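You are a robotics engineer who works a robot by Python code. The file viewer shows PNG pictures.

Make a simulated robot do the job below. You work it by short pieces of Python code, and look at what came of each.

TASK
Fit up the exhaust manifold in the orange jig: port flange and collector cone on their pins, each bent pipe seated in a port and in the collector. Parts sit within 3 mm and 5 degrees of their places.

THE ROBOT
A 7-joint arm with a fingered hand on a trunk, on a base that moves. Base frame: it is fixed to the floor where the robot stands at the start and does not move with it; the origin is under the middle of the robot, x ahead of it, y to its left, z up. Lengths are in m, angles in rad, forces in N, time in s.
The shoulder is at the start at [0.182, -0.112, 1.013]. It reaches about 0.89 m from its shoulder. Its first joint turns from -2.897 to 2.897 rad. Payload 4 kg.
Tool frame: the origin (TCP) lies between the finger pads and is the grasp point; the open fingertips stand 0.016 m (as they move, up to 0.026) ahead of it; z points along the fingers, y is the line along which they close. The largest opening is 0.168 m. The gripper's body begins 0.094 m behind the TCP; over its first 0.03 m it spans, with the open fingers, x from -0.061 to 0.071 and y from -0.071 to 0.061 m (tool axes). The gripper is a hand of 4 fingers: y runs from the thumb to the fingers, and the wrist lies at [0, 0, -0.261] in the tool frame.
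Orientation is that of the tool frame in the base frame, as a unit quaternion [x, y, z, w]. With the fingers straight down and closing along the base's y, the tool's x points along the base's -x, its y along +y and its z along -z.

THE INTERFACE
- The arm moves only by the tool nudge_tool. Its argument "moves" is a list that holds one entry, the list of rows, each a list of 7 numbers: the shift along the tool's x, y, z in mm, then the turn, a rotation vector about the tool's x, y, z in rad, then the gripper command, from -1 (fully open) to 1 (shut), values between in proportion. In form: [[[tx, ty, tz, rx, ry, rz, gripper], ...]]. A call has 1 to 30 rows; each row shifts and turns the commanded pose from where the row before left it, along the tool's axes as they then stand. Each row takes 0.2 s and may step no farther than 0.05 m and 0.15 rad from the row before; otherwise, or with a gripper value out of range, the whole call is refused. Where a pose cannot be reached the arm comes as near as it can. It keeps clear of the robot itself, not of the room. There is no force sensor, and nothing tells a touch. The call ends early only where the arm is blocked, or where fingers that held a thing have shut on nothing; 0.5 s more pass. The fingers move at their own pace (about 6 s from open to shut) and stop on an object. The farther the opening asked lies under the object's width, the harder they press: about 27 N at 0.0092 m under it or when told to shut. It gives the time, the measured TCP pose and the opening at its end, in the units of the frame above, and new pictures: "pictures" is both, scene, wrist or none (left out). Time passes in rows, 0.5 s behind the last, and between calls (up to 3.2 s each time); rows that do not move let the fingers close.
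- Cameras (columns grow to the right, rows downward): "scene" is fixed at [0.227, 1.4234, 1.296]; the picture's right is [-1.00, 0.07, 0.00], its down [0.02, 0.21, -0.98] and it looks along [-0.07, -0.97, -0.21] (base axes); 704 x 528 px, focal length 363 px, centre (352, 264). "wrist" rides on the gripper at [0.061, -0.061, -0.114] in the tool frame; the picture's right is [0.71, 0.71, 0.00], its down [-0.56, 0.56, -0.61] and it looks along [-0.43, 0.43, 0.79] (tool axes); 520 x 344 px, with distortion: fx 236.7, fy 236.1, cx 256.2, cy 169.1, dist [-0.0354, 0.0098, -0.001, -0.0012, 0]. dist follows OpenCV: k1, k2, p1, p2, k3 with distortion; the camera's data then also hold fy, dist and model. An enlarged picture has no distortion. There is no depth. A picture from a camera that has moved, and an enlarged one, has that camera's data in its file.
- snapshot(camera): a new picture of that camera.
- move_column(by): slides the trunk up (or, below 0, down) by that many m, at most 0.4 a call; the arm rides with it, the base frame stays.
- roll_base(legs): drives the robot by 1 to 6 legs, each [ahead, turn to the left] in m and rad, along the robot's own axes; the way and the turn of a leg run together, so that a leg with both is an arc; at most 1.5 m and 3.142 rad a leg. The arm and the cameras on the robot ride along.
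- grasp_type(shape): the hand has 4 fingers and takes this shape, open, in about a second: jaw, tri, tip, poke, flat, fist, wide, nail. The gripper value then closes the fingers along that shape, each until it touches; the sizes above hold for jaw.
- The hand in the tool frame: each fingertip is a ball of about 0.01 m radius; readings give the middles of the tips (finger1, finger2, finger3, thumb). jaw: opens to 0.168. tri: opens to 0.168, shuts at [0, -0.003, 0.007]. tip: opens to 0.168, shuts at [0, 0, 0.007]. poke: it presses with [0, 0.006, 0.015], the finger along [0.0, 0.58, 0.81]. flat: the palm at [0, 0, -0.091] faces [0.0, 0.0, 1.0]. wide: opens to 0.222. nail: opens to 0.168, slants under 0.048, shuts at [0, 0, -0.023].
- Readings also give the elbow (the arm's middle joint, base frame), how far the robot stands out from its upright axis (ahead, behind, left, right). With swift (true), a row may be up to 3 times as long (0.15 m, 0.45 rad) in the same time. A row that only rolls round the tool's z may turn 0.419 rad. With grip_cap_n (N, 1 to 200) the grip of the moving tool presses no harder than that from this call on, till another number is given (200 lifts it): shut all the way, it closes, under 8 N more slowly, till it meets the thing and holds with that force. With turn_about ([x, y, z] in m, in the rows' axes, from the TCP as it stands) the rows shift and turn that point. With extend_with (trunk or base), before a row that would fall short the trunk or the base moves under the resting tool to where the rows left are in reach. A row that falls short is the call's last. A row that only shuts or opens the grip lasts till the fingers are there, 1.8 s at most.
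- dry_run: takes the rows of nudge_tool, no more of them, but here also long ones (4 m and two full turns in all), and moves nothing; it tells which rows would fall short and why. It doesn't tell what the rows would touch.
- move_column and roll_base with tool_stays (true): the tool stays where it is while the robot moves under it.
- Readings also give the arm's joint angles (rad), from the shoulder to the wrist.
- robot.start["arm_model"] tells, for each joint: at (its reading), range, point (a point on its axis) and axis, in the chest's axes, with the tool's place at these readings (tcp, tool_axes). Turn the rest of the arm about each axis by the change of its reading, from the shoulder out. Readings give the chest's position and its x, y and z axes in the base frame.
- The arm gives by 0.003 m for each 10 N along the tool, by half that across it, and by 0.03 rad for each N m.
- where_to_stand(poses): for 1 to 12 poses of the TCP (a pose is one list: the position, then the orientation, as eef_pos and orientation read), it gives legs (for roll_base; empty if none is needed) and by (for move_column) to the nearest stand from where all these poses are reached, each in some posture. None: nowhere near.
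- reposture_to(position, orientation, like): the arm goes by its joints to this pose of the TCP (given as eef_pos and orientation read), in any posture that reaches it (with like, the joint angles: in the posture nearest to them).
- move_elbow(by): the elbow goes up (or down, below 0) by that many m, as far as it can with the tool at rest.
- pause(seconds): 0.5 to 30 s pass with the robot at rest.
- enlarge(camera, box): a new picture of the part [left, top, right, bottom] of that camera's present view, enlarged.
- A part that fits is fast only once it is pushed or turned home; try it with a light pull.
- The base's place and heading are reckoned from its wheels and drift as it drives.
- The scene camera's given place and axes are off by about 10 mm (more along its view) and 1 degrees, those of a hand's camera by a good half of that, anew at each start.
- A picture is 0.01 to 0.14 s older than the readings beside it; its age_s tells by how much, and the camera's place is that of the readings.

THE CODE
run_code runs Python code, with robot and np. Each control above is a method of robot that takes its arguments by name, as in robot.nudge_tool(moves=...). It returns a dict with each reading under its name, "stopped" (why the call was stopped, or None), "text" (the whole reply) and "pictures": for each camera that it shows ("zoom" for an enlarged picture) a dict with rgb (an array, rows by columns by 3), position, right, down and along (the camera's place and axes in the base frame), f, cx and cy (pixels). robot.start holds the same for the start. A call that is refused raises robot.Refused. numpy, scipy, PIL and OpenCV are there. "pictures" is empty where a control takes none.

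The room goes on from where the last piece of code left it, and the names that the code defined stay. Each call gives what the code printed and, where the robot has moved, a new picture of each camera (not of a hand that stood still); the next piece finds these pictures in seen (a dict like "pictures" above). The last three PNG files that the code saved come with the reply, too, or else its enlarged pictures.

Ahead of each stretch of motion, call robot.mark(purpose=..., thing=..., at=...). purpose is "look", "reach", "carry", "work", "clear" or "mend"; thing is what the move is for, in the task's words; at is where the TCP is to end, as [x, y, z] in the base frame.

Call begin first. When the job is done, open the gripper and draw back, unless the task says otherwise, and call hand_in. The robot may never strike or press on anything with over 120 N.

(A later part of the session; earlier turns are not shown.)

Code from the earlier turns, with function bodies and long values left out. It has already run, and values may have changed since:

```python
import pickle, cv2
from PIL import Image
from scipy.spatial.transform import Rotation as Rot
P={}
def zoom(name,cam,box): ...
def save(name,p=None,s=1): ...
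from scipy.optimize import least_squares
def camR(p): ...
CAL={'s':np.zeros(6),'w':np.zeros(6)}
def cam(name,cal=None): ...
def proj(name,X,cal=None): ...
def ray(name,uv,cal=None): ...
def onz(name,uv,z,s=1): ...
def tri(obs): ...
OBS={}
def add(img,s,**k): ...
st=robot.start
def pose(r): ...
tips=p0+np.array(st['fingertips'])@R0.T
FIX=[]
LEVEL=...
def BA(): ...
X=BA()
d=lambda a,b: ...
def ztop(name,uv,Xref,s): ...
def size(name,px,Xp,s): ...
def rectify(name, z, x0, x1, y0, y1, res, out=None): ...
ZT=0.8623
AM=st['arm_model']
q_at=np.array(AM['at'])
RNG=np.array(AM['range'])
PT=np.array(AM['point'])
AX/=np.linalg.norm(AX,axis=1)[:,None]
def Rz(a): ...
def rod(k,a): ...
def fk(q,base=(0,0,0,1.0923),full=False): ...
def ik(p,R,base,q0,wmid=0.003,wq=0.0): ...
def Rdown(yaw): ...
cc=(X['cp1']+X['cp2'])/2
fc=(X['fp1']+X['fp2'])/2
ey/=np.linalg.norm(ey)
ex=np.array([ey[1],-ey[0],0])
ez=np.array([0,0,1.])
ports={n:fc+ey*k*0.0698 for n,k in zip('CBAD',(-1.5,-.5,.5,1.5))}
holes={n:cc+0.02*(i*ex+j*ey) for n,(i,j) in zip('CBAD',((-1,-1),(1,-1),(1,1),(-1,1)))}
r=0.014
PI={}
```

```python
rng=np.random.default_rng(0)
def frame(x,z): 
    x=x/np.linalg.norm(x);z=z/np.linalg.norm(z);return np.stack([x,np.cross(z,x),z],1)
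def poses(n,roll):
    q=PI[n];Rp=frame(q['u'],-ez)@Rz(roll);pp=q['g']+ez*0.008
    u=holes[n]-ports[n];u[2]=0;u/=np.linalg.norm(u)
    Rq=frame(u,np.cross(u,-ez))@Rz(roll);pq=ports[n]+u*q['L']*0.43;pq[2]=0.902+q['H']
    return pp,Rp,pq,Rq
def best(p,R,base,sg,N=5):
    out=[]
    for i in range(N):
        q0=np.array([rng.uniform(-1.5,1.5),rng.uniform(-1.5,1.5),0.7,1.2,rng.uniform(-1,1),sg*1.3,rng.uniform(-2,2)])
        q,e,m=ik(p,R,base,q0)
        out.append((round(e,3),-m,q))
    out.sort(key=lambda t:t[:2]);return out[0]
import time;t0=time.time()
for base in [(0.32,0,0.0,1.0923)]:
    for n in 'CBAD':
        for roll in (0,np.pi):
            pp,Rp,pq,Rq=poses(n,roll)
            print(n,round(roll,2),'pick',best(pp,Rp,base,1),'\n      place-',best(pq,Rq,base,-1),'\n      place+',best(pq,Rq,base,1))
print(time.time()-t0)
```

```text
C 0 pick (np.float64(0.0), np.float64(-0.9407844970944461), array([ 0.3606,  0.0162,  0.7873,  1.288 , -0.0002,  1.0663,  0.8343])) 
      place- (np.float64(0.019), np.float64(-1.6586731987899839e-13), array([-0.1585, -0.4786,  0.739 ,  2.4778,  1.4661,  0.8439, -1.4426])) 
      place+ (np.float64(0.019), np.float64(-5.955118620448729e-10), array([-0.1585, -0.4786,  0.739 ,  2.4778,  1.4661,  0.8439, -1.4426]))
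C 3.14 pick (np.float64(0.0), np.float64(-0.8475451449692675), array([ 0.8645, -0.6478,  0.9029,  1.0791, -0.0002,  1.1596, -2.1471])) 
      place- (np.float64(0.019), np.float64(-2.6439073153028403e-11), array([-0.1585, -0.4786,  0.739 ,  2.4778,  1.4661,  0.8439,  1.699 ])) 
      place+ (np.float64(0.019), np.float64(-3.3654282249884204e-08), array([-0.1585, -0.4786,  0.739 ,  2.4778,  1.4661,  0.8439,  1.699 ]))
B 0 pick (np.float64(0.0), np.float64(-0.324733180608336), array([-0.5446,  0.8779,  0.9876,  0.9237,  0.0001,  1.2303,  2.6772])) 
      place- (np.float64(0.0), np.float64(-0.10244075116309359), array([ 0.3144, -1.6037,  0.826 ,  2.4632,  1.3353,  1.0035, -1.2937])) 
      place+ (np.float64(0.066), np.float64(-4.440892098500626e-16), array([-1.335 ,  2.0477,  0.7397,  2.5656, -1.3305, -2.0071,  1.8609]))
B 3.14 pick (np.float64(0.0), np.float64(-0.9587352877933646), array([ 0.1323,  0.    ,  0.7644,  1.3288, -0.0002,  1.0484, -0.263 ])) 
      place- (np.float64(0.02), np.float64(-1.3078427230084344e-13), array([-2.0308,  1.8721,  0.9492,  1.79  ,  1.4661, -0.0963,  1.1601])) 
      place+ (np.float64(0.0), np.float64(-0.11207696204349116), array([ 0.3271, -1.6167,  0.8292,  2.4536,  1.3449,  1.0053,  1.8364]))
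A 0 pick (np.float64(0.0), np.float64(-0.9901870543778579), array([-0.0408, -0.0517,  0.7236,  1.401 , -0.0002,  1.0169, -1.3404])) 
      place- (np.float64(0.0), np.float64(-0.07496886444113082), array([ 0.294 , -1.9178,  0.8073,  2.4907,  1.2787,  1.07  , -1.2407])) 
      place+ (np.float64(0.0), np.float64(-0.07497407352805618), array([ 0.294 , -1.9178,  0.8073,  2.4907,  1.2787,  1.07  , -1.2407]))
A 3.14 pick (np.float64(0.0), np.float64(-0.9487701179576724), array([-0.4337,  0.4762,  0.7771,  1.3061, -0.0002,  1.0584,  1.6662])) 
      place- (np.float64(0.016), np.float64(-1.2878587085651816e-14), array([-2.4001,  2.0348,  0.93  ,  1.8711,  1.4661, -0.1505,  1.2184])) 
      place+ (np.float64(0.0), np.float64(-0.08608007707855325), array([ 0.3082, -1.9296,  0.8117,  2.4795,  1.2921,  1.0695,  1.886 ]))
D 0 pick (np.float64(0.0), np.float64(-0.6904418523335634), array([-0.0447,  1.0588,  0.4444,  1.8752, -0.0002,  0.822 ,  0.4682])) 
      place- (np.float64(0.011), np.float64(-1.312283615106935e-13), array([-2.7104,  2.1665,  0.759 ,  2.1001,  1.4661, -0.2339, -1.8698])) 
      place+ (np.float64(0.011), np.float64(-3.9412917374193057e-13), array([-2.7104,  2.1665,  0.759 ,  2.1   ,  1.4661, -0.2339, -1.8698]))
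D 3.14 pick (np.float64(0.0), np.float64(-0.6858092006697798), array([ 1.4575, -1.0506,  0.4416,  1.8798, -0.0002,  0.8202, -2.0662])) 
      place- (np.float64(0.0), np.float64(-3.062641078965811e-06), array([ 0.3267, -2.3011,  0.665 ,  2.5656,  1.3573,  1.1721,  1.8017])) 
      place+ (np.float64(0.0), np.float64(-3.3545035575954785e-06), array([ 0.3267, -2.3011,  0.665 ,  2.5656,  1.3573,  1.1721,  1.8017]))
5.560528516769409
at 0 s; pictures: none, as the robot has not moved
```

```python
for n in PI:
    q=PI[n];q['H']=0.125 if n in 'AB' else 0.159;q['g']=q['e']-q['v']*q['H']+q['u']*q['L']*0.43
def Ry(a): return Rot.from_rotvec([0,a,0]).as_matrix()
def Rx(a): return Rot.from_rotvec([a,0,0]).as_matrix()
SEEDS=[np.array(s) for s in ([0.3,-1.5,.8,2.4,1.3,1.0,0],[-1.8,1.8,.9,1.8,1.3,0,0],[-1,0.6,.8,2.1,1.3,.5,0])]
def best2(p,R,base,j7):
    out=[]
    for s in SEEDS:
        s=s.copy();s[6]=j7
        q,e,m=ik(p,R,base,s);out.append((round(float(e),3),round(-float(m),2),q.round(2)))
    out.sort(key=lambda t:t[:2]);return out[0]
t0=time.time()
for base in [(0.32,0,0.0,1.0923),(0.28,0.02,0.1,1.0923),(0.28,0.08,0.1,1.0923),(0.24,0.16,0.1,1.0923),(0.2,0.02,0.1,1.0923),(0.28,0.02,0.1,1.03)]:
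    print(base)
    for n,be in (('C',0),('C',0.2),('C',-0.2),('B',0),('A',0),('D',0)):
        pp,Rp,pq,Rq=poses(n,0)
        Rq=Rq@Ry(be)
        print('  ',n,be,round(np.degrees(np.arctan2(Rq[1,2],Rq[0,2]))),best2(pq,Rq,base,-1.4), ik(pp,Rp@Ry(be),base,np.array([0,0,.8,1.2,0,1,1 if n!='A' else -1]))[1:])
print(time.time()-t0, poses('C',0)[3])
```

```text
(0.32, 0, 0.0, 1.0923)
   C 0 -104 (0.027, -0.0, array([-0.16, -0.49,  0.69,  2.52,  1.47,  0.85, -1.44])) (np.float64(3.606054124385428e-06), np.float64(0.9696945045811156))
   C 0.2 -115 (0.054, -0.0, array([-0.14, -0.43,  0.74,  2.44,  1.47,  0.92, -1.47])) (np.float64(7.249326906906223e-07), np.float64(0.973359507036716))
   C -0.2 -92 (0.004, -0.0, array([ 0.04, -0.92,  0.65,  2.57,  1.47,  0.92, -1.44])) (np.float64(2.137009919656467e-05), np.float64(0.6774663773065637))
   B 0 -75 (0.0, -0.08, array([ 0.31, -1.6 ,  0.77,  2.49,  1.38,  1.01, -1.34])) (np.float64(4.6209993257155104e-05), np.float64(0.29783333836134096))
   A 0 -60 (0.0, -0.05, array([ 0.29, -1.92,  0.75,  2.52,  1.33,  1.08, -1.3 ])) (np.float64(3.2559973837037304e-06), np.float64(0.990128029060747))
   D 0 -45 (0.0, -0.0, array([ 0.34, -2.31,  0.63,  2.57,  1.44,  1.18, -1.43])) (np.float64(2.780302687791148e-06), np.float64(0.6701611690368532))
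(0.28, 0.02, 0.1, 1.0923)
   C 0 -104 (0.051, -0.0, array([ 0.  , -0.47,  0.71,  2.48,  1.47,  0.72, -1.46])) (np.float64(1.1110832439788783e-05), np.float64(0.795453418504457))
   C 0.2 -115 (0.08, -0.0, array([ 0.  , -0.39,  0.75,  2.39,  1.47,  0.8 , -1.5 ])) (np.float64(2.0971974125657663e-06), np.float64(1.1023094750365408))
   C -0.2 -92 (0.023, -0.0, array([ 0.03, -0.59,  0.68,  2.57,  1.47,  0.67, -1.43])) (np.float64(0.022915741703488517), np.float64(0.6003355307525988))
   B 0 -75 (0.0, -0.01, array([ 0.4 , -1.38,  0.8 ,  2.46,  1.45,  0.81, -1.41])) (np.float64(8.37086712607177e-05), np.float64(0.23006357639564357))
   A 0 -60 (0.0, -0.06, array([ 0.46, -1.79,  0.78,  2.5 ,  1.4 ,  0.88, -1.36])) (np.float64(6.8620250037815275e-06), np.float64(0.8674583507328013))
   D 0 -45 (0.0, -0.01, array([-2.17,  1.97,  0.71,  2.21,  1.45, -0.48, -1.82])) (np.float64(8.031531716834478e-07), np.float64(0.7671865630083521))
(0.28, 0.08, 0.1, 1.0923)
   C 0 -104 (0.04, -0.0, array([-1.21,  1.53,  0.93,  1.48,  1.47,  0.02, -2.31])) (np.float64(5.317238293674527e-05), np.float64(0.6072178018459019))
   C 0.2 -115 (0.077, -0.0, array([-0.89,  1.23,  0.8 ,  1.68,  1.47,  0.14, -2.21])) (np.float64(4.706108958887984e-06), np.float64(0.9925052905267069))
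   C -0.2 -92 (0.004, -0.0, array([-1.53,  1.81,  1.04,  1.32,  1.47, -0.09, -2.36])) (np.float64(0.03643489138259342), np.float64(0.5800216026454246))
   B 0 -75 (0.0, -0.04, array([-1.52,  1.73,  0.93,  1.83,  1.42, -0.35, -1.98])) (np.float64(0.00012965808272076353), np.float64(0.26733401257528877))
   A 0 -60 (0.0, -0.04, array([ 0.76, -1.96,  0.79,  2.51,  1.43,  0.76, -1.36])) (np.float64(7.339271043915472e-06), np.float64(0.8582873069844195))
   D 0 -45 (0.0, -0.08, array([-2.07,  2.12,  0.68,  2.26,  1.38, -0.72, -1.85])) (np.float64(8.71421595622288e-07), np.float64(0.8370333384700779))
(0.24, 0.16, 0.1, 1.0923)
   C 0 -104 (0.006, -0.0, array([-1.18,  1.61,  1.53,  0.23,  1.47, -0.02, -2.95])) (np.float64(0.047210511494328755), np.float64(0.22820473425600718))
   C 0.2 -115 (0.056, -0.0, array([-0.97,  1.44,  1.2 ,  0.87,  1.47,  0.03, -2.64])) (np.float64(0.029881889083564553), np.float64(0.37211189122066407))
   C -0.2 -92 (0.0, -0.09, array([-0.99,  1.43,  0.96,  1.49,  1.37, -0.23, -2.28])) (np.float64(0.0817530288018458), np.float64(0.40590799435917085))
   B 0 -75 (0.0, -0.2, array([-1.22,  1.65,  0.94,  1.74,  1.27, -0.53, -2.12])) (np.float64(0.040212379662851454), np.float64(0.22859609579439977))
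   A 0 -60 (0.0, -0.23, array([-1.45,  1.84,  0.85,  1.97,  1.24, -0.77, -2.03])) (np.float64(0.0007678978977617672), np.float64(0.3149341996662982))
   D 0 -45 (0.0, -0.23, array([-1.44,  1.97,  0.54,  2.33,  0.94, -1.14, -2.25])) (np.float64(4.320912713274579e-06), np.float64(0.9399143120127236))
(0.2, 0.02, 0.1, 1.0923)
   C 0 -104 (0.074, -0.0, array([-1.14,  1.32,  0.97,  1.32,  1.47,  0.09, -2.4 ])) (np.float64(0.030956555457899205), np.float64(0.22929046861266483))
   C 0.2 -115 (0.116, -0.0, array([-0.86,  1.04,  0.84,  1.56,  1.47,  0.22, -2.26])) (np.float64(0.007849505820790343), np.float64(0.3866940146608285))
   C -0.2 -92 (0.031, -0.0, array([-1.44,  1.6 ,  1.15,  1.01,  1.47, -0.01, -2.55])) (np.float64(0.07038343218795036), np.float64(0.4155415758666942))
   B 0 -75 (0.0, -0.02, array([-1.42,  1.46,  1.05,  1.51,  1.45, -0.18, -2.16])) (np.float64(0.04507392047521296), np.float64(0.1328444389504071))
   A 0 -60 (0.0, -0.07, array([-1.67,  1.62,  0.96,  1.73,  1.4 , -0.35, -2.05])) (np.float64(0.02138362621193569), np.float64(0.23068254005217875))
   D 0 -45 (0.0, -0.14, array([-1.86,  1.78,  0.73,  2.04,  1.32, -0.57, -2.01])) (np.float64(1.393471535944304e-06), np.float64(0.9066896200082615))
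(0.28, 0.02, 0.1, 1.03)
   C 0 -104 (0.068, -0.0, array([-1.22,  1.43,  0.65,  1.69,  1.47,  0.08, -2.36])) (np.float64(2.371819763449017e-05), np.float64(0.62423129134368))
   C 0.2 -115 (0.108, -0.0, array([-1.03,  1.28,  0.6 ,  1.75,  1.47,  0.18, -2.32])) (np.float64(4.662894266040337e-06), np.float64(0.9420878746837762))
   C -0.2 -92 (0.03, -0.0, array([-1.43,  1.6 ,  0.71,  1.64,  1.47, -0.02, -2.37])) (np.float64(0.0370539123877234), np.float64(0.5666105024952885))
   B 0 -75 (0.0, -0.0, array([-1.6 ,  1.64,  0.75,  1.86,  1.47, -0.17, -2.11])) (np.float64(0.00012092309602604665), np.float64(0.404554723286726))
   A 0 -60 (0.0, -0.03, array([-1.82,  1.72,  0.65,  2.09,  1.43, -0.31, -2.  ])) (np.float64(1.3494505930611712e-05), np.float64(0.7041512465459006))
   D 0 -45 (0.0, -0.13, array([-2.06,  1.89,  0.42,  2.3 ,  1.34, -0.47, -2.05])) (np.float64(1.6410561285598627e-06), np.float64(0.7695191540080766))
4.6881935596466064 [[-0.9709  0.     -0.2395]
 [ 0.2395  0.     -0.9709]
 [ 0.     -1.      0.    ]]
at 0 s; pictures: none, as the robot has not moved
```

```python
def cline(L,H,dl,Rb,n=12):
    # pipe frame: origin on bridge axis over long leg; u along bridge, v along legs
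    a=np.linspace(0,np.pi/2,n)
    return np.r_[[[0,H,0]],np.c_[Rb-Rb*np.cos(a),Rb-Rb*np.sin(a),0*a],np.c_[L-Rb+Rb*np.sin(a),Rb-Rb*np.cos(a),0*a],[[L,H-dl,0]]]
def raydist(o,d,C):
    Q=(C-o)-np.outer((C-o)@d,d);A=Q[:-1];B=Q[1:]-A
    t=np.clip(-(A*B).sum(1)/((B*B).sum(1)+1e-15),0,1)
    return np.linalg.norm(A+B*t[:,None],axis=1).min()
def ring(c,r,n=40):
    a=np.linspace(0,2*np.pi,n+1);return np.asarray(c)+np.c_[r*np.cos(a),0*a,r*np.sin(a)]
def flatR(ang):
    u=np.array([np.cos(ang),np.sin(ang),0]);return np.stack([u,[u[1],-u[0],0],[0,0,-1]],1)
SIL={n:[] for n in 'ABCD'}
def sil(n,img,s,kind,pts):
    for p in pts: SIL[n].append((img,kind,np.array(p,float)/s))
sil('A','s1',1.5,'s',[(150,405),(220,380),(300,354),(370,338),(450,336),(520,339),(570,347),(600,372),(603,392),(590,417),(550,438),(160,479),(240,446),(310,418),(380,404),(450,403)])
sil('A','s1',1.5,'e1',[(113,457)]);sil('A','s1',1.5,'e2',[(501,422)]);sil('A','s1',1.5,'w1',[(292,369),(305,398)]);sil('A','s1',1.5,'w2',[(558,379),(573,408)])
sil('B','s3',1.5,'s',[(135,516),(200,447),(260,419),(330,403),(400,396),(480,394),(170,561),(220,575),(350,576),(480,571),(400,483),(550,478),(450,478)])
sil('B','s3',1.5,'e1',[(586,520)]);sil('B','s3',1.5,'e2',[(504,436)]);sil('B','s3',1.5,'w1',[(280,527),(285,495)]);sil('B','s3',1.5,'w2',[(413,435)])
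sil('C','s3',1.5,'s',[(236,372),(250,330),(400,344),(550,333),(700,320),(763,295),(766,260),(849,260),(850,310),(835,360),(780,383),(700,397),(550,416)])
sil('C','s3',1.5,'r1',[(806,223)]);sil('C','s3',1.5,'r2',[(303,293)]);sil('C','s3',1.5,'w1',[(806,288)]);sil('C','s3',1.5,'w2',[(285,328)])
sil('D','s2',1.5,'s',[(451,208),(475,173),(600,190),(750,186),(820,178),(845,150),(885,190),(850,220),(780,235),(620,242)])
sil('D','s2',1.5,'r1',[(876,123)]);sil('D','s2',1.5,'r2',[(505,153)]);sil('D','s2',1.5,'w1',[(853,168)])
def pres(obs,t,R,L,H,dl,Rb,r,cal=None):
    C=cline(L,H,dl,Rb)@R.T+t;out=[]
    for img,k,uv in obs:
        o,d=ray(img,uv,cal)
        if k=='s': out.append(raydist(o,d,C)-r)
        elif k[0]=='e':
            E=C[0] if k=='e1' else C[-1];_,Rc=cam(img,cal);q=(E-o)-((E-o)@d)*d;out+=[q@Rc[:,0],q@Rc[:,1]]
        else:
            c={'w1':[0,Rb,0],'w2':[L,Rb,0],'r1':[0,H-0.002,0],'r2':[L,H-dl-0.002,0]}[k]
            out.append(raydist(o,d,ring(c,r)@R.T+t))
    return np.array(out)
def fitpipes():
    x0=[0.014,0.035,0.053]
    for n in 'ABCD':
        q=PI[n];t=q['e']-q['v']*q['H'];x0+=[t[0],t[1],np.arctan2(q['u'][1],q['u'][0]),q['L'],q['H']]
    def f(x):
        return np.concatenate([pres(SIL[n],np.array([y[0],y[1],ZT+x[0]]),flatR(y[2]),y[3],y[4],x[2],x[1],x[0]) for n,y in zip('ABCD',x[3:].reshape(4,5))])*1000
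    s=least_squares(f,x0,loss='soft_l1',f_scale=0.5,x_scale=0.01)
    print(np.std(s.fun),s.x[:3]);print(s.x[3:].reshape(4,5));return s.x
xp=fitpipes()
```

```text
0.42159357108477064 [0.0135 0.0403 0.0563]
[[ 1.0522  0.0336  2.9858  0.1125  0.1193]
 [ 1.0166 -0.0398 -1.4514  0.1081  0.1183]
 [ 0.918  -0.2609  0.3736  0.1552  0.1529]
 [ 0.6664 -0.3259  0.1027  0.1828  0.1541]]
at 0 s; pictures: none, as the robot has not moved
```

```python
def com(L,H,dl,Rb):
    C=cline(L,H,dl,Rb);l=np.linalg.norm(np.diff(C,axis=0),axis=1);return ((C[1:]+C[:-1])/2*l[:,None]).sum(0)/l.sum()
for n,y in zip('ABCD',xp[3:].reshape(4,5)):
    R=flatR(y[2]);t=np.array([y[0],y[1],ZT+0.014]);c=com(y[3],y[4],0.054,0.04)
    PI[n].update(u=R[:,0],v=R[:,1],H=y[4],t=t,g=t+R[:,0]*c[0],cu=c[0]);print(n,c,PI[n]['g'],PI[n]['g']@ex,PI[n]['g']@ey)
def poses(n,al=0,be=0):
    q=PI[n];T=Ry(be)@Rx(-al)
    Rp=frame(q['u'],-ez)@T;pp=q['g']-Rp[:,2]*0.012
    u=holes[n]-ports[n];u[2]=0;u/=np.linalg.norm(u)
    Rq=frame(u,np.cross(u,-ez))@T;pq=ports[n]+u*q['cu'];pq[2]=0.902+q['H'];pq=pq-Rq[:,2]*0.012
    return pp,Rp,pq,Rq
print(poses('C',0.2,-0.2)[3][:,2])
def stand(e,y,h): p=ex*e+ey*y;return (p[0],p[1],h,1.1)
for e,y,h in [(0.31,-0.02,0.117),(0.28,0.05,0.117),(0.28,0.1,0.117),(0.28,0.15,0.117),(0.28,0.25,0.117)]:
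    base=stand(e,y,h);print(np.round(base,3))
    for n,al,be in (('C',0.1,-0.2),('C',0.2,-0.2),('C',0.2,0),('B',0.1,0),('B',0.1,-.2),('A',0.1,0),('D',0.1,0)):
        pp,Rp,pq,Rq=poses(n,al,be)
        s=[ik(pq,Rq,base,np.r_[sd[:6],-1.6]) for sd in SEEDS[:2]]
        print('  ',n,al,be,[(round(float(e_),3),round(float(m),2),q.round(2)) for q,e_,m in s], np.round(ik(pp,Rp,base,np.array([0,0,.8,1.2,0,1,1 if n!='A' else -1]))[1:],3))
```

```text
A [0.0447 0.0361 0.    ] [1.008  0.0405 0.8763] 1.0058814898885704 -0.07712104552296845
B [0.0427 0.0363 0.    ] [ 1.0217 -0.0821  0.8763] 1.005219854239536 -0.20052420847375366
C [0.0664 0.0451 0.    ] [ 0.9798 -0.2367  0.8763] 0.9455774454557155 -0.3492052550198739
D [0.0792 0.0425 0.    ] [ 0.7452 -0.3178  0.8763] 0.7030896321152067 -0.40238517691368514
[-0.041  -0.9792 -0.1987]
[0.31  0.016 0.117 1.1  ]
   C 0.1 -0.2 [(0.0, 0.0, array([ 0.24, -0.96,  0.58,  2.52,  1.47,  0.88, -1.52])), (0.011, 0.0, array([-1.22,  1.33,  0.72,  2.  ,  1.47,  0.08, -1.99]))] [0.002 0.636]
   C 0.2 -0.2 [(0.0, 0.0, array([ 0.28, -1.02,  0.46,  2.51,  1.47,  0.9 , -1.6 ])), (0.0, 0.05, array([-1.15,  1.25,  0.63,  2.05,  1.42,  0.14, -2.02]))] [0.    0.796]
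   C 0.2 0 [(0.012, 0.0, array([-0.22, -0.06,  0.51,  2.41,  1.47,  0.65, -1.68])), (0.012, 0.0, array([-0.22, -0.06,  0.51,  2.41,  1.47,  0.65, -1.68]))] [0.    1.153]
   B 0.1 0 [(0.0, 0.1, array([ 0.52, -1.63,  0.71,  2.45,  1.37,  0.95, -1.39])), (0.0, 0.03, array([-1.57,  1.58,  0.83,  2.04,  1.43, -0.12, -1.86]))] [0.    0.418]
   B 0.1 -0.2 [(0.0, 0.08, array([ 0.75, -2.01,  0.7 ,  2.48,  1.35,  0.9 , -1.37])), (0.0, 0.09, array([-1.79,  1.82,  0.79,  2.13,  1.37, -0.35, -1.85]))] [0.002 0.002]
   A 0.1 0 [(0.0, 0.08, array([ 0.52, -1.96,  0.69,  2.49,  1.32,  1.01, -1.34])), (0.0, 0.05, array([-1.91,  1.75,  0.79,  2.15,  1.42, -0.23, -1.8 ]))] [0.    1.002]
   D 0.1 0 [(0.003, 0.0, array([ 0.56, -2.36,  0.54,  2.57,  1.4 ,  1.12, -1.43])), (0.0, 0.08, array([-2.25,  1.97,  0.6 ,  2.34,  1.38, -0.36, -1.83]))] [0.    0.707]
[0.272 0.082 0.117 1.1  ]
   C 0.1 -0.2 [(0.008, 0.0, array([ 0.05, -0.33,  0.58,  2.51,  1.47,  0.43, -1.57])), (0.0, 0.03, array([-1.05,  1.31,  0.8 ,  1.83,  1.43, -0.04, -2.09]))] [0.038 0.558]
   C 0.2 -0.2 [(0.0, 0.0, array([ 0.27, -0.66,  0.48,  2.45,  1.47,  0.58, -1.69])), (0.0, 0.12, array([-0.97,  1.24,  0.67,  1.92,  1.34,  0.02, -2.14]))] [0.026 0.564]
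   C 0.2 0 [(0.004, 0.0, array([-0.84,  1.08,  0.77,  1.72,  1.47,  0.21, -2.2 ])), (0.004, 0.0, array([-0.84,  1.08,  0.77,  1.72,  1.47,  0.21, -2.2 ]))] [0.    0.877]
   B 0.1 0 [(0.0, 0.03, array([ 0.7 , -1.54,  0.74,  2.41,  1.43,  0.68, -1.48])), (0.0, 0.13, array([-1.39,  1.61,  0.84,  1.93,  1.34, -0.3 , -1.99]))] [0.018 0.356]
   B 0.1 -0.2 [(0.0, 0.04, array([ 0.98, -1.92,  0.74,  2.43,  1.43,  0.59, -1.47])), (0.0, 0.22, array([-1.5 ,  1.8 ,  0.77,  2.07,  1.24, -0.58, -2.  ]))] [0.043 0.   ]
   A 0.1 0 [(0.0, 0.07, array([ 0.8 , -1.96,  0.72,  2.46,  1.4 ,  0.73, -1.43])), (0.0, 0.15, array([-1.7 ,  1.81,  0.78,  2.09,  1.31, -0.47, -1.93]))] [0.    0.844]
   D 0.1 0 [(0.008, 0.0, array([ 0.92, -2.36,  0.56,  2.57,  1.45,  0.78, -1.5 ])), (0.0, 0.23, array([-1.95,  2.04,  0.55,  2.34,  1.21, -0.7 , -1.99]))] [0.    0.861]
[0.266 0.132 0.117 1.1  ]
   C 0.1 -0.2 [(0.0, 0.1, array([-0.97,  1.36,  0.81,  1.77,  1.36, -0.14, -2.16])), (0.0, 0.1, array([-0.97,  1.36,  0.81,  1.77,  1.36, -0.14, -2.16]))] [0.054 0.497]
   C 0.2 -0.2 [(0.0, 0.0, array([ 0.44, -0.73,  0.5 ,  2.41,  1.47,  0.48, -1.74])), (0.0, 0.19, array([-0.86,  1.25,  0.67,  1.89,  1.28, -0.08, -2.19]))] [0.041 0.508]
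   C 0.2 0 [(0.0, 0.04, array([-0.65,  0.97,  0.75,  1.75,  1.43,  0.14, -2.19])), (0.0, 0.04, array([-0.65,  0.97,  0.75,  1.75,  1.43,  0.14, -2.19]))] [0.003 0.397]
   B 0.1 0 [(0.0, 0.01, array([ 0.87, -1.57,  0.75,  2.38,  1.46,  0.54, -1.52])), (0.0, 0.2, array([-1.26,  1.63,  0.83,  1.93,  1.26, -0.43, -2.05]))] [0.031 0.292]
   B 0.1 -0.2 [(0.0, 0.01, array([ 1.18, -1.94,  0.75,  2.4 ,  1.46,  0.4 , -1.52])), (0.0, 0.33, array([-1.3 ,  1.77,  0.74,  2.1 ,  1.14, -0.74, -2.08]))] [0.058 0.008]
   A 0.1 0 [(0.0, 0.04, array([ 1.03, -2.02,  0.73,  2.44,  1.43,  0.57, -1.47])), (0.0, 0.24, array([-1.55,  1.84,  0.75,  2.12,  1.22, -0.64, -2.  ]))] [0.    0.771]
   D 0.1 0 [(0.016, 0.0, array([ 1.15, -2.36,  0.56,  2.57,  1.46,  0.56, -1.52])), (0.0, 0.19, array([-1.72,  2.1 ,  0.47,  2.38,  0.96, -0.93, -2.23]))] [0.   0.99]
[0.261 0.182 0.117 1.1  ]
   C 0.1 -0.2 [(0.0, 0.18, array([-0.84,  1.34,  0.81,  1.73,  1.29, -0.22, -2.22])), (0.0, 0.18, array([-0.84,  1.34,  0.81,  1.73,  1.29, -0.22, -2.22]))] [0.071 0.438]
   C 0.2 -0.2 [(0.0, 0.23, array([-0.59,  1.06,  0.62,  1.97,  1.23, -0.16, -2.18])), (0.0, 0.26, array([-0.71,  1.22,  0.67,  1.87,  1.21, -0.16, -2.24]))] [0.058 0.452]
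   C 0.2 0 [(0.0, 0.1, array([-0.57,  1.  ,  0.78,  1.67,  1.37,  0.07, -2.26])), (0.0, 0.1, array([-0.57,  1.  ,  0.78,  1.67,  1.37,  0.07, -2.26]))] [0.022 0.326]
   B 0.1 0 [(0.0, 0.0, array([ 0.97, -1.5 ,  0.75,  2.38,  1.47,  0.37, -1.54])), (0.0, 0.29, array([-1.08,  1.59,  0.81,  1.94,  1.18, -0.55, -2.11]))] [0.046 0.271]
   B 0.1 -0.2 [(0.0, 0.0, array([ 1.28, -1.85,  0.75,  2.4 ,  1.47,  0.22, -1.54])), (0.0, 0.42, array([-1.03,  1.68,  0.7 ,  2.15,  1.  , -0.88, -2.2 ]))] [0.073 0.081]
   A 0.1 0 [(0.0, 0.01, array([ 1.25, -2.03,  0.75,  2.4 ,  1.46,  0.37, -1.52])), (0.0, 0.37, array([-1.32,  1.81,  0.71,  2.15,  1.1 , -0.81, -2.1 ]))] [0.002 0.521]
   D 0.1 0 [(0.014, 0.0, array([ 1.41, -2.36,  0.57,  2.57,  1.47,  0.29, -1.55])), (0.01, 0.0, array([-1.1 ,  1.76,  0.63,  2.57,  1.47, -1.33, -1.66]))] [0.    1.054]
[0.249 0.281 0.117 1.1  ]
   C 0.1 -0.2 [(0.0, 0.31, array([-0.49,  1.17,  0.81,  1.69,  1.16, -0.35, -2.31])), (0.0, 0.31, array([-0.49,  1.17,  0.81,  1.69,  1.16, -0.35, -2.31]))] [0.113 0.34 ]
   C 0.2 -0.2 [(0.0, 0.37, array([-0.33,  0.99,  0.66,  1.84,  1.09, -0.26, -2.33])), (0.0, 0.37, array([-0.33,  0.99,  0.66,  1.84,  1.09, -0.26, -2.33]))] [0.098 0.354]
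   C 0.2 0 [(0.0, 0.2, array([-0.31,  0.91,  0.83,  1.53,  1.26, -0.02, -2.38])), (0.0, 0.2, array([-0.31,  0.91,  0.83,  1.53,  1.26, -0.02, -2.38]))] [0.068 0.255]
   B 0.1 0 [(0.001, 0.0, array([ 1.05, -1.2 ,  0.75,  2.35,  1.47,  0.  , -1.61])), (0.0, 0.46, array([-0.61,  1.36,  0.76,  1.99,  1.01, -0.74, -2.24]))] [0.083 0.25 ]
   B 0.1 -0.2 [(0.0, 0.04, array([ 1.71, -1.86,  0.81,  2.09,  1.42, -0.17, -1.84])), (0.0, 0.26, array([-0.32,  1.2 ,  0.61,  2.31,  0.82, -1.1 , -2.34]))] [0.109 0.29 ]
   A 0.1 0 [(0.0, 0.0, array([ 1.65, -2.  ,  0.78,  2.21,  1.46, -0.05, -1.72])), (0.0, 0.22, array([-0.6 ,  1.44,  0.59,  2.34,  0.81, -1.13, -2.35]))] [0.029 0.409]
   D 0.1 0 [(0.0, 0.0, array([ 2.05, -2.36,  0.6 ,  2.34,  1.39, -0.34, -1.83])), (0.014, 0.0, array([-0.49,  1.5 ,  0.65,  2.57,  1.47, -1.68, -1.68]))] [0.007 0.32 ]
at 0 s; pictures: none, as the robot has not moved
```

```python
zoom('s7','scene',[290,200,450,320]);save('s7',s=1.5)
zoom('w5','wrist',[220,0,490,220]);save('w5',s=2)
zoom('s8','scene',[180,240,330,528]);save('s8',s=1.5)
```

```text
at 0 s; pictures: s7.png, w5.png, s8.png
```

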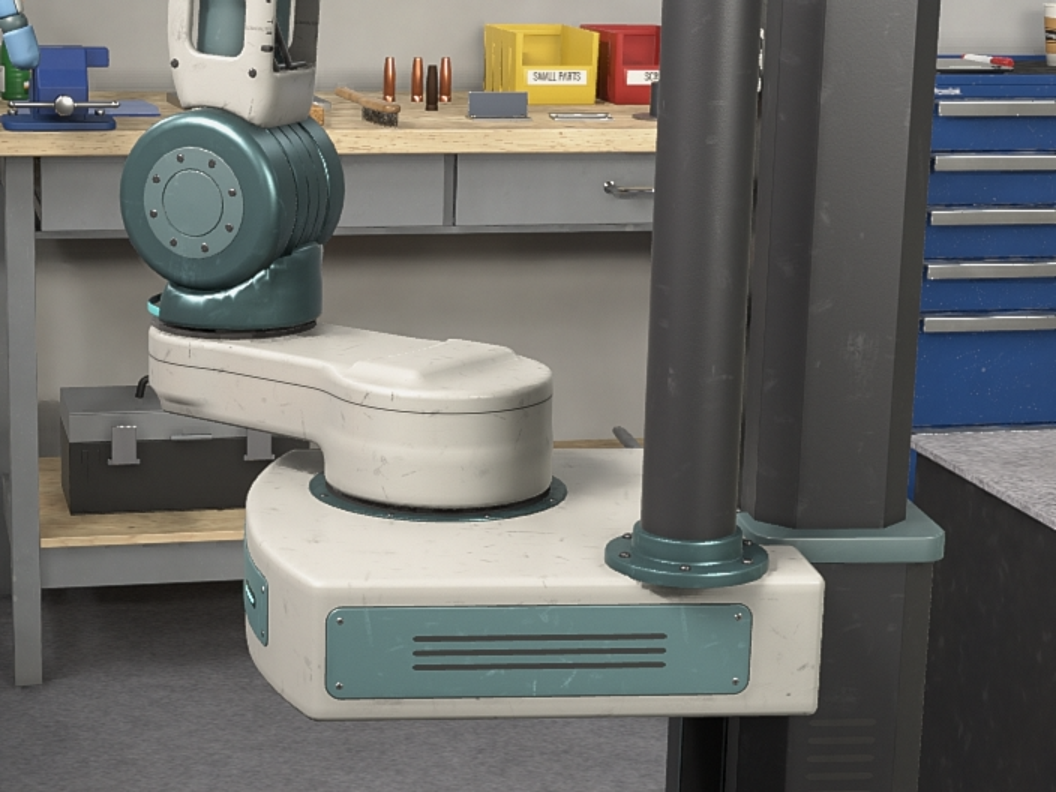

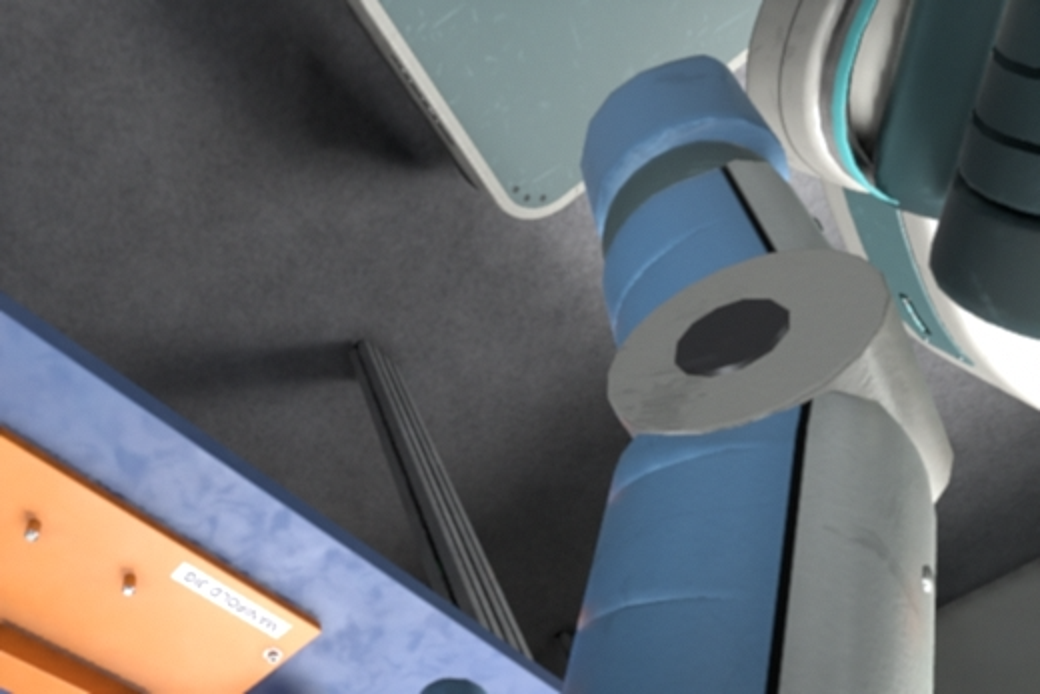

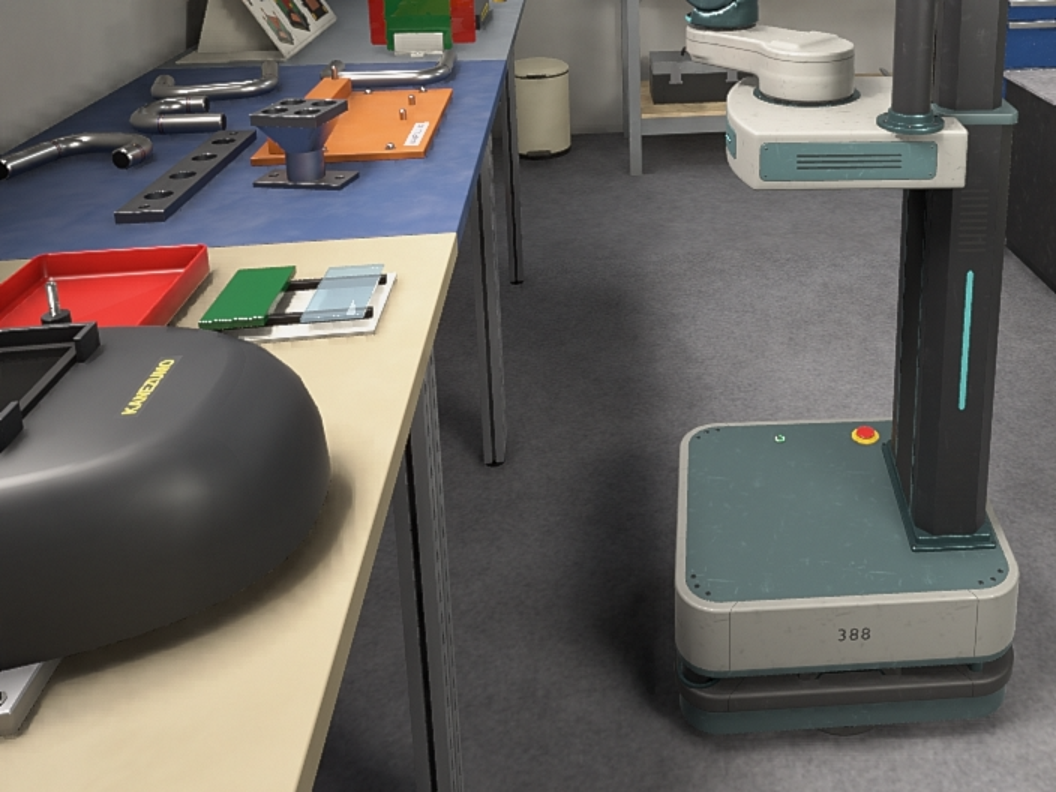

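```python
for uv in [(246,505),(250,535),(280,572),(315,597),(824,583),(285,452),(438,490),(310,488),(566,488)]: print('chest',uv,onz('s7',uv,0.930,1.5))
print('chest badge',tri([('s7',np.array((250,597))/1.5),('w5',np.array((914,314))/2)]))
bs=tri([('s8',np.array((699,586))/1.5),('w5',np.array((528,198))/2)]);print('base screw',bs)
zb=bs[0][2]
for uv in [(676,580),(680,450),(740,602),(740,423),(1019,570),(690,600)]: print('base',uv,onz('s8',uv,zb,1.5))
for uv in [(372,342),(355,343)]:
    p=onz('w5',uv,0,2);print('leg',p,p@ex,p@ey)
p=tri([('s8',np.array((455,780))/1.5),('w5',np.array((400,380))/2)]);print(p,p[0]@ex,p[0]@ey)
for im,uv,s in [('s8',(457,233),1.5),('s8',(507,61),1.5),('w5',(0,315),2),('w5',(540,690),2)]:
    p=onz(im,uv,ZT,s);print('edge',p,p@ex,p@ey)
print(ztop('s7',(235,420),np.array([0.2,-0.04,0]),1.5),ztop('s7',(235,108),np.array([0.2,-0.1,0]),1.5),size('s7',170,np.array([0.18,-0.11,1.0]),1.5),size('s7',225,np.array([0.18,-0.11,1.09]),1.5))
```

```text
chest (246, 505) [0.1789 0.0417 0.93  ]
chest (250, 535) [0.1786 0.1064 0.93  ]
chest (280, 572) [0.165  0.1791 0.93  ]
chest (315, 597) [0.149  0.2244 0.93  ]
chest (824, 583) [-0.1225  0.208   0.93  ]
chest (285, 452) [ 0.1501 -0.0883  0.93  ]
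chest (438, 490) [0.0622 0.0094 0.93  ]
chest (310, 488) [0.1392 0.0031 0.93  ]
chest (566, 488) [-0.0165  0.0062  0.93  ]
chest badge (array([0.1778, 0.0967, 0.8908]), [np.float64(0.00033540264305002566), np.float64(0.0003354026430499401)])
base screw (array([0.2199, 0.1847, 0.2573]), [np.float64(0.000646498698006808), np.float64(0.0006464986980067765)])
base (676, 580) [0.2519 0.1705 0.2573]
base (680, 450) [ 0.251  -0.1388  0.2573]
base (740, 602) [0.1627 0.2191 0.2573]
base (740, 423) [ 0.1443 -0.2132  0.2573]
base (1019, 570) [-0.2455  0.1866  0.2573]
base (690, 600) [0.2318 0.2103 0.2573]
leg [0.5239 0.3299 0.    ] 0.5587890763886457 0.26661335047009216
leg [0.5481 0.3091 0.    ] 0.5803316459066129 0.24318751993539553
(array([0.5176, 0.3547, 0.1384]), [np.float64(0.005280542337939969), np.float64(0.005280542337939946)]) 0.5553704721980238 0.2919857154582905
edge [0.4832 0.344  0.8623] 0.51998763166557 0.2854065639207743
edge [ 0.583  -0.5108  0.8623] 0.5195480980028174 -0.5751849069041839
edge [ 0.5598 -0.2596  0.8623] 0.5257438331877876 -0.3229917629628241
edge [0.499  0.2897 0.8623] 0.5293140459184669 0.22963427222526392
0.9623610492084967 1.1478744227242754 0.10894549349877475 0.14228814642249135
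at 0 s; pictures: none, as the robot has not moved
```

```python
def arcstand(th,e=0.318):
    c=np.array([np.cos(th/2),np.sin(th/2),0]);d=e/(c@ex);return (c[0]*d,c[1]*d,th,1.0923),d*(th/2)/np.sin(th/2)
def spare(p,R,base):
    w=p-R[:,2]*0.261;j=np.array(base[:2])+0.06*np.array([np.cos(base[2]),np.sin(base[2])])
    return 0.5535-np.hypot(np.linalg.norm(w[:2]-j)-0.166,w[2]-base[3])
for th in (0.2,0.3,0.4,0.5):
    base,d=arcstand(th);print(np.round(base,3),d)
    for n,al,be in (('C',0.2,-0.2),('C',0.2,-0.1),('C',0.25,-0.15),('C',0.25,-0.05),('B',0.15,0),('B',0.15,0.1),('A',0.1,0),('D',0.1,0)):
        pp,Rp,pq,Rq=poses(n,al,be)
        q,e_,m=ik(pq,Rq,base,np.array([-1.3+th,1.4,.7,2,1.3,0,-2]),wmid=0.01)
        print('  ',n,al,be,round(float(e_),3),round(float(m),2),q.round(2),'pick spare',round(spare(pp,Rp,base),3))
```

```text
[0.316 0.032 0.2   1.092] 0.31857503980451357
   C 0.2 -0.2 0.001 0.08 [-1.08  1.33  0.6   2.04  1.39  0.09 -2.07] pick spare 0.049
   C 0.2 -0.1 0.001 0.02 [-0.93  1.15  0.61  2.03  1.45  0.19 -2.05] pick spare 0.069
   C 0.25 -0.15 0.001 0.09 [-1.    1.25  0.55  2.04  1.38  0.16 -2.1 ] pick spare 0.068
   C 0.25 -0.05 0.001 0.03 [-0.84  1.06  0.57  2.03  1.44  0.27 -2.08] pick spare 0.088
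   B 0.15 0 0.001 0.12 [-1.47  1.63  0.72  2.09  1.35 -0.16 -1.94] pick spare 0.019
   B 0.15 0.1 0.001 0.08 [-1.36  1.5   0.74  2.05  1.39 -0.05 -1.93] pick spare 0.027
   A 0.1 0 0.001 0.07 [-1.84  1.83  0.75  2.17  1.39 -0.29 -1.83] pick spare 0.087
   D 0.1 0 0.001 0.11 [-2.18  2.04  0.54  2.38  1.35 -0.42 -1.86] pick spare 0.218
[0.315 0.048 0.3   1.092] 0.3193726996788552
   C 0.2 -0.2 0.0 0.11 [-0.95  1.36  0.6   2.02  1.36  0.04 -2.09] pick spare 0.039
   C 0.2 -0.1 0.001 0.05 [-0.81  1.2   0.62  2.    1.42  0.14 -2.08] pick spare 0.058
   C 0.25 -0.15 0.0 0.12 [-0.86  1.28  0.56  2.02  1.35  0.12 -2.12] pick spare 0.058
   C 0.25 -0.05 0.001 0.06 [-0.72  1.1   0.58  2.    1.41  0.22 -2.1 ] pick spare 0.077
   B 0.15 0 0.0 0.14 [-1.34  1.67  0.72  2.08  1.32 -0.23 -1.96] pick spare 0.012
   B 0.15 0.1 0.001 0.1 [-1.23  1.55  0.74  2.04  1.36 -0.11 -1.96] pick spare 0.02
   A 0.1 0 0.001 0.1 [-1.71  1.88  0.74  2.17  1.37 -0.36 -1.86] pick spare 0.082
   D 0.1 0 0.001 0.15 [-2.04  2.1   0.53  2.38  1.32 -0.51 -1.89] pick spare 0.201
[0.313 0.063 0.4   1.092] 0.3212438380094346
   C 0.2 -0.2 0.0 0.14 [-0.8   1.38  0.6   2.01  1.33 -0.01 -2.12] pick spare 0.028
   C 0.2 -0.1 0.001 0.07 [-0.68  1.23  0.63  1.97  1.39  0.1  -2.11] pick spare 0.046
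   C 0.25 -0.15 0.0 0.15 [-0.72  1.29  0.56  2.    1.32  0.07 -2.15] pick spare 0.047
   C 0.25 -0.05 0.001 0.08 [-0.59  1.13  0.59  1.97  1.38  0.18 -2.13] pick spare 0.065
   B 0.15 0 0.0 0.18 [-1.18  1.69  0.71  2.08  1.29 -0.29 -1.99] pick spare 0.004
   B 0.15 0.1 0.0 0.13 [-1.09  1.57  0.74  2.02  1.34 -0.17 -1.99] pick spare 0.012
   A 0.1 0 0.001 0.13 [-1.57  1.92  0.73  2.17  1.34 -0.44 -1.89] pick spare 0.076
   D 0.1 0 0.001 0.17 [-1.87  2.15  0.51  2.39  1.27 -0.62 -1.94] pick spare 0.184
[0.311 0.079 0.5   1.092] 0.32421301885058257
   C 0.2 -0.2 0.0 0.17 [-0.65  1.38  0.6   1.99  1.3  -0.06 -2.15] pick spare 0.015
   C 0.2 -0.1 0.001 0.1 [-0.53  1.24  0.64  1.94  1.37  0.05 -2.13] pick spare 0.034
   C 0.25 -0.15 0.0 0.18 [-0.56  1.29  0.56  1.99  1.29  0.03 -2.18] pick spare 0.034
   C 0.25 -0.05 0.001 0.11 [-0.44  1.14  0.59  1.94  1.36  0.14 -2.16] pick spare 0.053
   B 0.15 0 0.0 0.21 [-1.02  1.7   0.71  2.07  1.25 -0.35 -2.02] pick spare -0.006
   B 0.15 0.1 0.0 0.16 [-0.94  1.59  0.74  2.01  1.3  -0.23 -2.01] pick spare 0.004
   A 0.1 0 0.001 0.16 [-1.4   1.95  0.72  2.17  1.3  -0.52 -1.92] pick spare 0.069
   D 0.1 0 0.001 0.16 [-1.67  2.18  0.49  2.41  1.19 -0.74 -2.01] pick spare 0.165
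at 0 s; pictures: none, as the robot has not moved
```

```python
def spare2(p,R,base,j7):
    dirn=p-R[:,2]*0.261-np.array([base[0]+.06,base[1],base[3]]);dirn[2]=0;dirn/=np.linalg.norm(dirn)
    def f(x):
        pp,RR=fk(x[:7],base);return np.r_[(pp-p-dirn*x[7])*100,30*Rot.from_matrix(RR@R.T).as_rotvec(),0.3-x[7]]
    s=least_squares(f,[.3,0,.9,1,0,1,j7,0],bounds=(np.r_[RNG[:,0],-1],np.r_[RNG[:,1],1]),max_nfev=200);return s.x[7]
for th in (0.2,0.3,0.4):
    base,d=arcstand(th);print(np.round(base,3),d)
    for n,al,be in (('C',0.2,-0.2),('C',0.2,-0.1),('C',0.25,-0.15),('B',0.15,0),('B',0.05,0),('B',0.1,0.05),('A',0.1,0),('D',0.1,0)):
        pp,Rp,pq,Rq=poses(n,al,be)
        q,e_,m=ik(pq,Rq,base,np.array([-1.3+th,1.4,.7,2,1.3,0,-2]),wmid=0.01)
        j7={'A':-1,'B':2.5,'C':1,'D':0.5}[n]
        print('  ',n,al,be,'place margin',round(float(m),2),'pick spare',round(spare2(pp,Rp,base,j7),3),ik(pp,Rp,base,np.array([0,.5,.8,1.2,0,1,j7]))[0].round(2))
```

```text
[0.316 0.032 0.2   1.092] 0.31857503980451357
   C 0.2 -0.2 place margin 0.08 pick spare 0.011 [ 0.45 -0.    0.98  0.98  0.7   1.13  0.29]
   C 0.2 -0.1 place margin 0.02 pick spare 0.044 [0.46 0.06 0.83 1.23 0.4  0.99 0.52]
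   C 0.25 -0.15 place margin 0.09 pick spare 0.036 [0.41 0.07 0.86 1.2  0.53 0.98 0.44]
   B 0.15 0 place margin 0.12 pick spare -0.039 [0.31 0.01 1.16 0.61 0.59 1.51 2.32]
   B 0.05 0 place margin 0.01 pick spare -0.007 [-0.16  0.69  1.1   0.7   0.12  1.39  2.57]
   B 0.1 0.05 place margin 0.04 pick spare -0.019 [-0.03  0.42  1.17  0.58  0.65  1.44  2.19]
   A 0.1 0 place margin 0.07 pick spare 0.073 [ 0.43 -0.22  0.74  1.37 -0.19  1.01 -1.27]
   D 0.1 0 place margin 0.11 pick spare 0.214 [0.23 0.99 0.46 1.84 0.06 0.75 0.41]
[0.315 0.048 0.3   1.092] 0.3193726996788552
   C 0.2 -0.2 place margin 0.11 pick spare 0.001 [ 0.6  -0.05  1.09  0.78  0.84  1.19  0.13]
   C 0.2 -0.1 place margin 0.05 pick spare 0.034 [0.59 0.05 0.88 1.14 0.42 1.02 0.47]
   C 0.25 -0.15 place margin 0.12 pick spare 0.027 [0.55 0.05 0.91 1.11 0.56 1.01 0.38]
   B 0.15 0 place margin 0.14 pick spare -0.048 [ 0.54 -0.11  1.14  0.64  0.43  1.49  2.46]
   B 0.05 0 place margin 0.03 pick spare -0.017 [0.03 0.61 1.11 0.68 0.13 1.39 2.55]
   B 0.1 0.05 place margin 0.07 pick spare 0.01 [0.2  0.3  1.17 0.59 0.64 1.44 2.2 ]
   A 0.1 0 place margin 0.1 pick spare 0.068 [ 0.56 -0.22  0.76  1.33 -0.19  1.03 -1.3 ]
   D 0.1 0 place margin 0.15 pick spare 0.197 [0.42 0.89 0.48 1.8  0.06 0.77 0.41]
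[0.313 0.063 0.4   1.092] 0.3212438380094346
   C 0.2 -0.2 place margin 0.14 pick spare -0.009 [ 0.74 -0.06  1.15  0.67  0.9   1.21  0.04]
   C 0.2 -0.1 place margin 0.07 pick spare 0.023 [0.73 0.03 0.94 1.03 0.46 1.07 0.41]
   C 0.25 -0.15 place margin 0.15 pick spare 0.016 [0.69 0.03 0.98 0.99 0.6  1.05 0.31]
   B 0.15 0 place margin 0.18 pick spare -0.015 [ 0.67 -0.1   1.16  0.61  0.41  1.49  2.45]
   B 0.05 0 place margin 0.06 pick spare 0.024 [0.24 0.51 1.13 0.65 0.14 1.41 2.53]
   B 0.1 0.05 place margin 0.1 pick spare 0.002 [0.51 0.07 1.16 0.6  0.61 1.44 2.24]
   A 0.1 0 place margin 0.13 pick spare 0.062 [ 0.68 -0.19  0.78  1.29 -0.2   1.05 -1.33]
   D 0.1 0 place margin 0.17 pick spare 0.179 [0.62 0.78 0.51 1.76 0.06 0.78 0.42]
at 0 s; pictures: none, as the robot has not moved
```

```python
def gripT(n,al,be,ga):
    q=PI[n]
    g=np.array([q['cu'],0,0]) if ga==0 else np.array([0.04-0.04*np.sin(ga),0.04-0.04*np.cos(ga),0])
    T=Ry(be)@Rx(-al)@Rz(-ga);return g-T[:,2]*0.012,T
def poses(n,al=0,be=0,ga=0):
    q=PI[n];g,T=gripT(n,al,be,ga)
    F=frame(q['u'],-ez)
    u=holes[n]-ports[n];u[2]=0;u/=np.linalg.norm(u)
    G=frame(u,np.cross(u,-ez));t=ports[n].copy();t[2]=0.902+q['H']
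    return q['t']+F@g,F@T,t+G@g,G@T
for th in (0.05,0.15,0.25):
    base,d=arcstand(th,0.322);print(np.round(base,3),d)
    for n,al,be,ga in (('C',0.2,-0.18,0),('C',0.25,-0.18,0),('B',0.0,0,0.5),('B',0.1,0,0.5),('B',0.1,0,0.9),('A',0.15,0,0),('D',0.15,0,0)):
        pp,Rp,pq,Rq=poses(n,al,be,ga)
        s=[ik(pq,Rq,base,np.array(q0),wmid=0.01) for q0 in ([-1.3+th,1.4,.7,2,1.3,0,-2],[.5+th,-1.5,.7,2.4,1.3,1,-1.5])]
        j7={'A':-1,'B':2.,'C':1,'D':0.5}[n]
        k=ik(pp,Rp,base,np.array([0,.5,.8,1.2,0,1,j7]))
        print('  ',n,al,be,ga,[(round(float(e_),3),round(float(m),2)) for q,e_,m in s],'pick',round(spare2(pp,Rp,base,j7),3),round(k[1],3),k[0].round(2))
L=[]
for n,al,be,ga in (('C',0.22,-0.18,0),('B',0.05,0,0.6),('A',0.15,0,0),('D',0.15,0,0)):
    pp,Rp,pq,Rq=poses(n,al,be,ga)
    L+=[list(map(float,np.r_[pp,Rot.from_matrix(Rp).as_quat()])),list(map(float,np.r_[pq,Rot.from_matrix(Rq).as_quat()]))]
print(robot.where_to_stand(poses=L)['text'])
print(robot.where_to_stand(poses=L[2:3])['text'])
print(robot.where_to_stand(poses=L[1::2])['text'])
```

```text
[0.323 0.008 0.05  1.092] 0.3233922663170958
   C 0.2 -0.18 0 [(0.001, 0.03), (0.002, 0.0)] pick 0.033 0.0 [0.23 0.06 0.85 1.21 0.55 1.04 0.46]
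   C 0.25 -0.18 0 [(0.001, 0.07), (0.002, 0.0)] pick 0.042 0.0 [0.19 0.09 0.83 1.27 0.56 0.97 0.47]
   B 0.0 0 0.5 [(0.019, 0.0), (0.001, 0.1)] pick 0.081 0.0 [-0.41  0.75  0.89  1.09 -0.    1.16  2.23]
   B 0.1 0 0.5 [(0.001, 0.02), (0.001, 0.09)] pick 0.002 0.0 [-0.32  0.61  0.98  0.92  0.14  1.33  2.15]
   B 0.1 0 0.9 [(0.001, 0.01), (0.001, 0.11)] pick 0.06 0.0 [-0.21  0.46  0.86  1.15  0.09  1.23  1.85]
   A 0.15 0 0 [(0.001, 0.1), (0.001, 0.07)] pick 0.078 0.0 [ 0.28 -0.25  0.71  1.42 -0.26  0.96 -1.18]
   D 0.15 0 0 [(0.001, 0.14), (0.003, 0.0)] pick 0.248 0.0 [-0.12  1.17  0.42  1.91  0.09  0.67  0.41]
[0.321 0.024 0.15  1.092] 0.3225824956564533
   C 0.2 -0.18 0 [(0.001, 0.05), (0.002, 0.0)] pick 0.025 0.0 [0.37 0.04 0.89 1.13 0.58 1.07 0.4 ]
   C 0.25 -0.18 0 [(0.0, 0.1), (0.002, 0.0)] pick 0.034 0.0 [0.33 0.07 0.86 1.2  0.58 0.99 0.42]
   B 0.0 0 0.5 [(0.011, 0.0), (0.001, 0.09)] pick 0.076 0.0 [-0.24  0.71  0.9   1.07 -0.    1.17  2.2 ]
   B 0.1 0 0.5 [(0.001, 0.04), (0.001, 0.08)] pick 0.028 0.0 [-0.15  0.55  0.99  0.91  0.15  1.33  2.12]
   B 0.1 0 0.9 [(0.001, 0.02), (0.001, 0.1)] pick 0.054 0.0 [-0.04  0.41  0.87  1.13  0.1   1.24  1.82]
   A 0.15 0 0 [(0.001, 0.12), (0.001, 0.07)] pick 0.074 0.0 [ 0.37 -0.19  0.72  1.42 -0.27  0.97 -1.23]
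   D 0.15 0 0 [(0.001, 0.17), (0.014, 0.0)] pick 0.232 0.0 [0.07 1.1  0.44 1.88 0.08 0.69 0.4 ]
[0.319 0.04  0.25  1.092] 0.3228511942558141
   C 0.2 -0.18 0 [(0.001, 0.08), (0.001, 0.0)] pick 0.016 0.0 [0.52 0.02 0.95 1.03 0.62 1.1  0.33]
   C 0.25 -0.18 0 [(0.0, 0.13), (0.001, 0.0)] pick 0.025 0.0 [0.47 0.05 0.91 1.12 0.61 1.02 0.36]
   B 0.0 0 0.5 [(0.004, 0.0), (0.001, 0.08)] pick 0.069 0.0 [-0.07  0.66  0.91  1.05 -0.    1.18  2.18]
   B 0.1 0 0.5 [(0.001, 0.06), (0.001, 0.07)] pick 0.034 0.0 [0.03 0.48 1.   0.89 0.17 1.34 2.1 ]
   B 0.1 0 0.9 [(0.001, 0.04), (0.001, 0.09)] pick 0.048 0.0 [0.13 0.35 0.89 1.1  0.11 1.25 1.79]
   A 0.15 0 0 [(0.001, 0.15), (0.001, 0.06)] pick 0.069 0.0 [ 0.47 -0.13  0.73  1.39 -0.28  0.99 -1.27]
   D 0.15 0 0 [(0.001, 0.16), (0.024, 0.0)] pick 0.216 0.0 [0.26 1.01 0.46 1.84 0.09 0.7  0.39]
legs: [[0.3, 0.0], [0.0, 0.262]]
by: 0.0
legs: [[0.0, -0.141], [0.5303, 0.0], [0.0, 0.141]]
by: -0.2
legs: [[0.0, 0.464], [0.1677, 0.0], [0.0, -0.464]]
by: 0.0
at 0 s; pictures: scene, wrist
```

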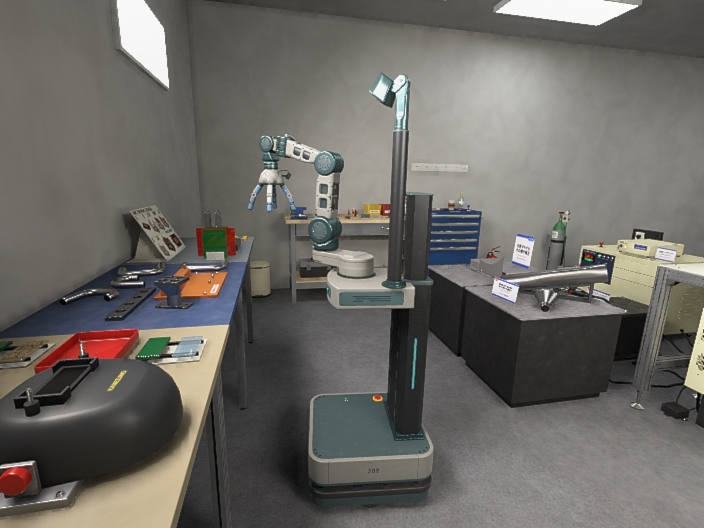

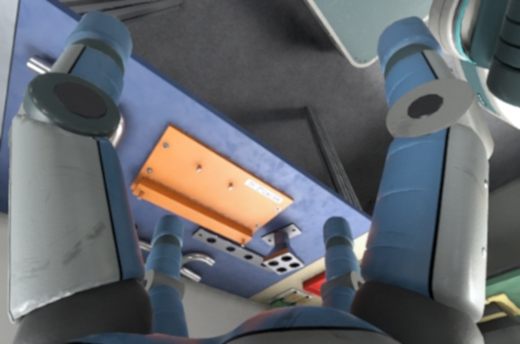

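```python
LOG=[]
def log(r,show=True):
    global last
    last=r;LOG.append({k:v for k,v in r.items() if k!='pictures'})
    if show: print(r['text'])
    return r
robot.mark(purpose='reach',thing='port flange',at=[0.769,-0.103,1.175])
log(robot.roll_base(legs=[[0.316,0.22]]))
zoom('w10','wrist',[0,0,520,344]);save('w10',s=2)
zoom('s10','scene',[100,130,340,330]);save('s10',s=1.5)
```

```text
t: 2.3
eef_pos: [0.7595, -0.1007, 1.174]
orientation: [-0.114, 0.993, -0.001, 0.0]
width: 0.1681
shape: jaw
fingertips: [[0.0926, -0.001, 0.0076], [-0.0002, 0.0925, 0.0071], [-0.0935, 0.0009, 0.007], [-0.0005, -0.0928, 0.0068]]
joint angles: [0.745, -0.262, -0.199, 1.62, 0.0, 1.719, -2.054]
elbow: [0.4895, -0.0281, 1.359]
trunk travel left (down, up): [-0.577, 0.013]
robot x, y, heading: [0.3057, 0.0361, 0.222]
stands out: [0.519, 0.257, 0.267, 0.339]
chest position: [0.3041, 0.035, 1.0931]
chest axes: [[0.9744, 0.225, -0.0006], [-0.225, 0.9744, 0.0], [0.0005, 0.0001, 1.0]]
at 2 s; pictures: scene, wrist, w10.png, s10.png
```

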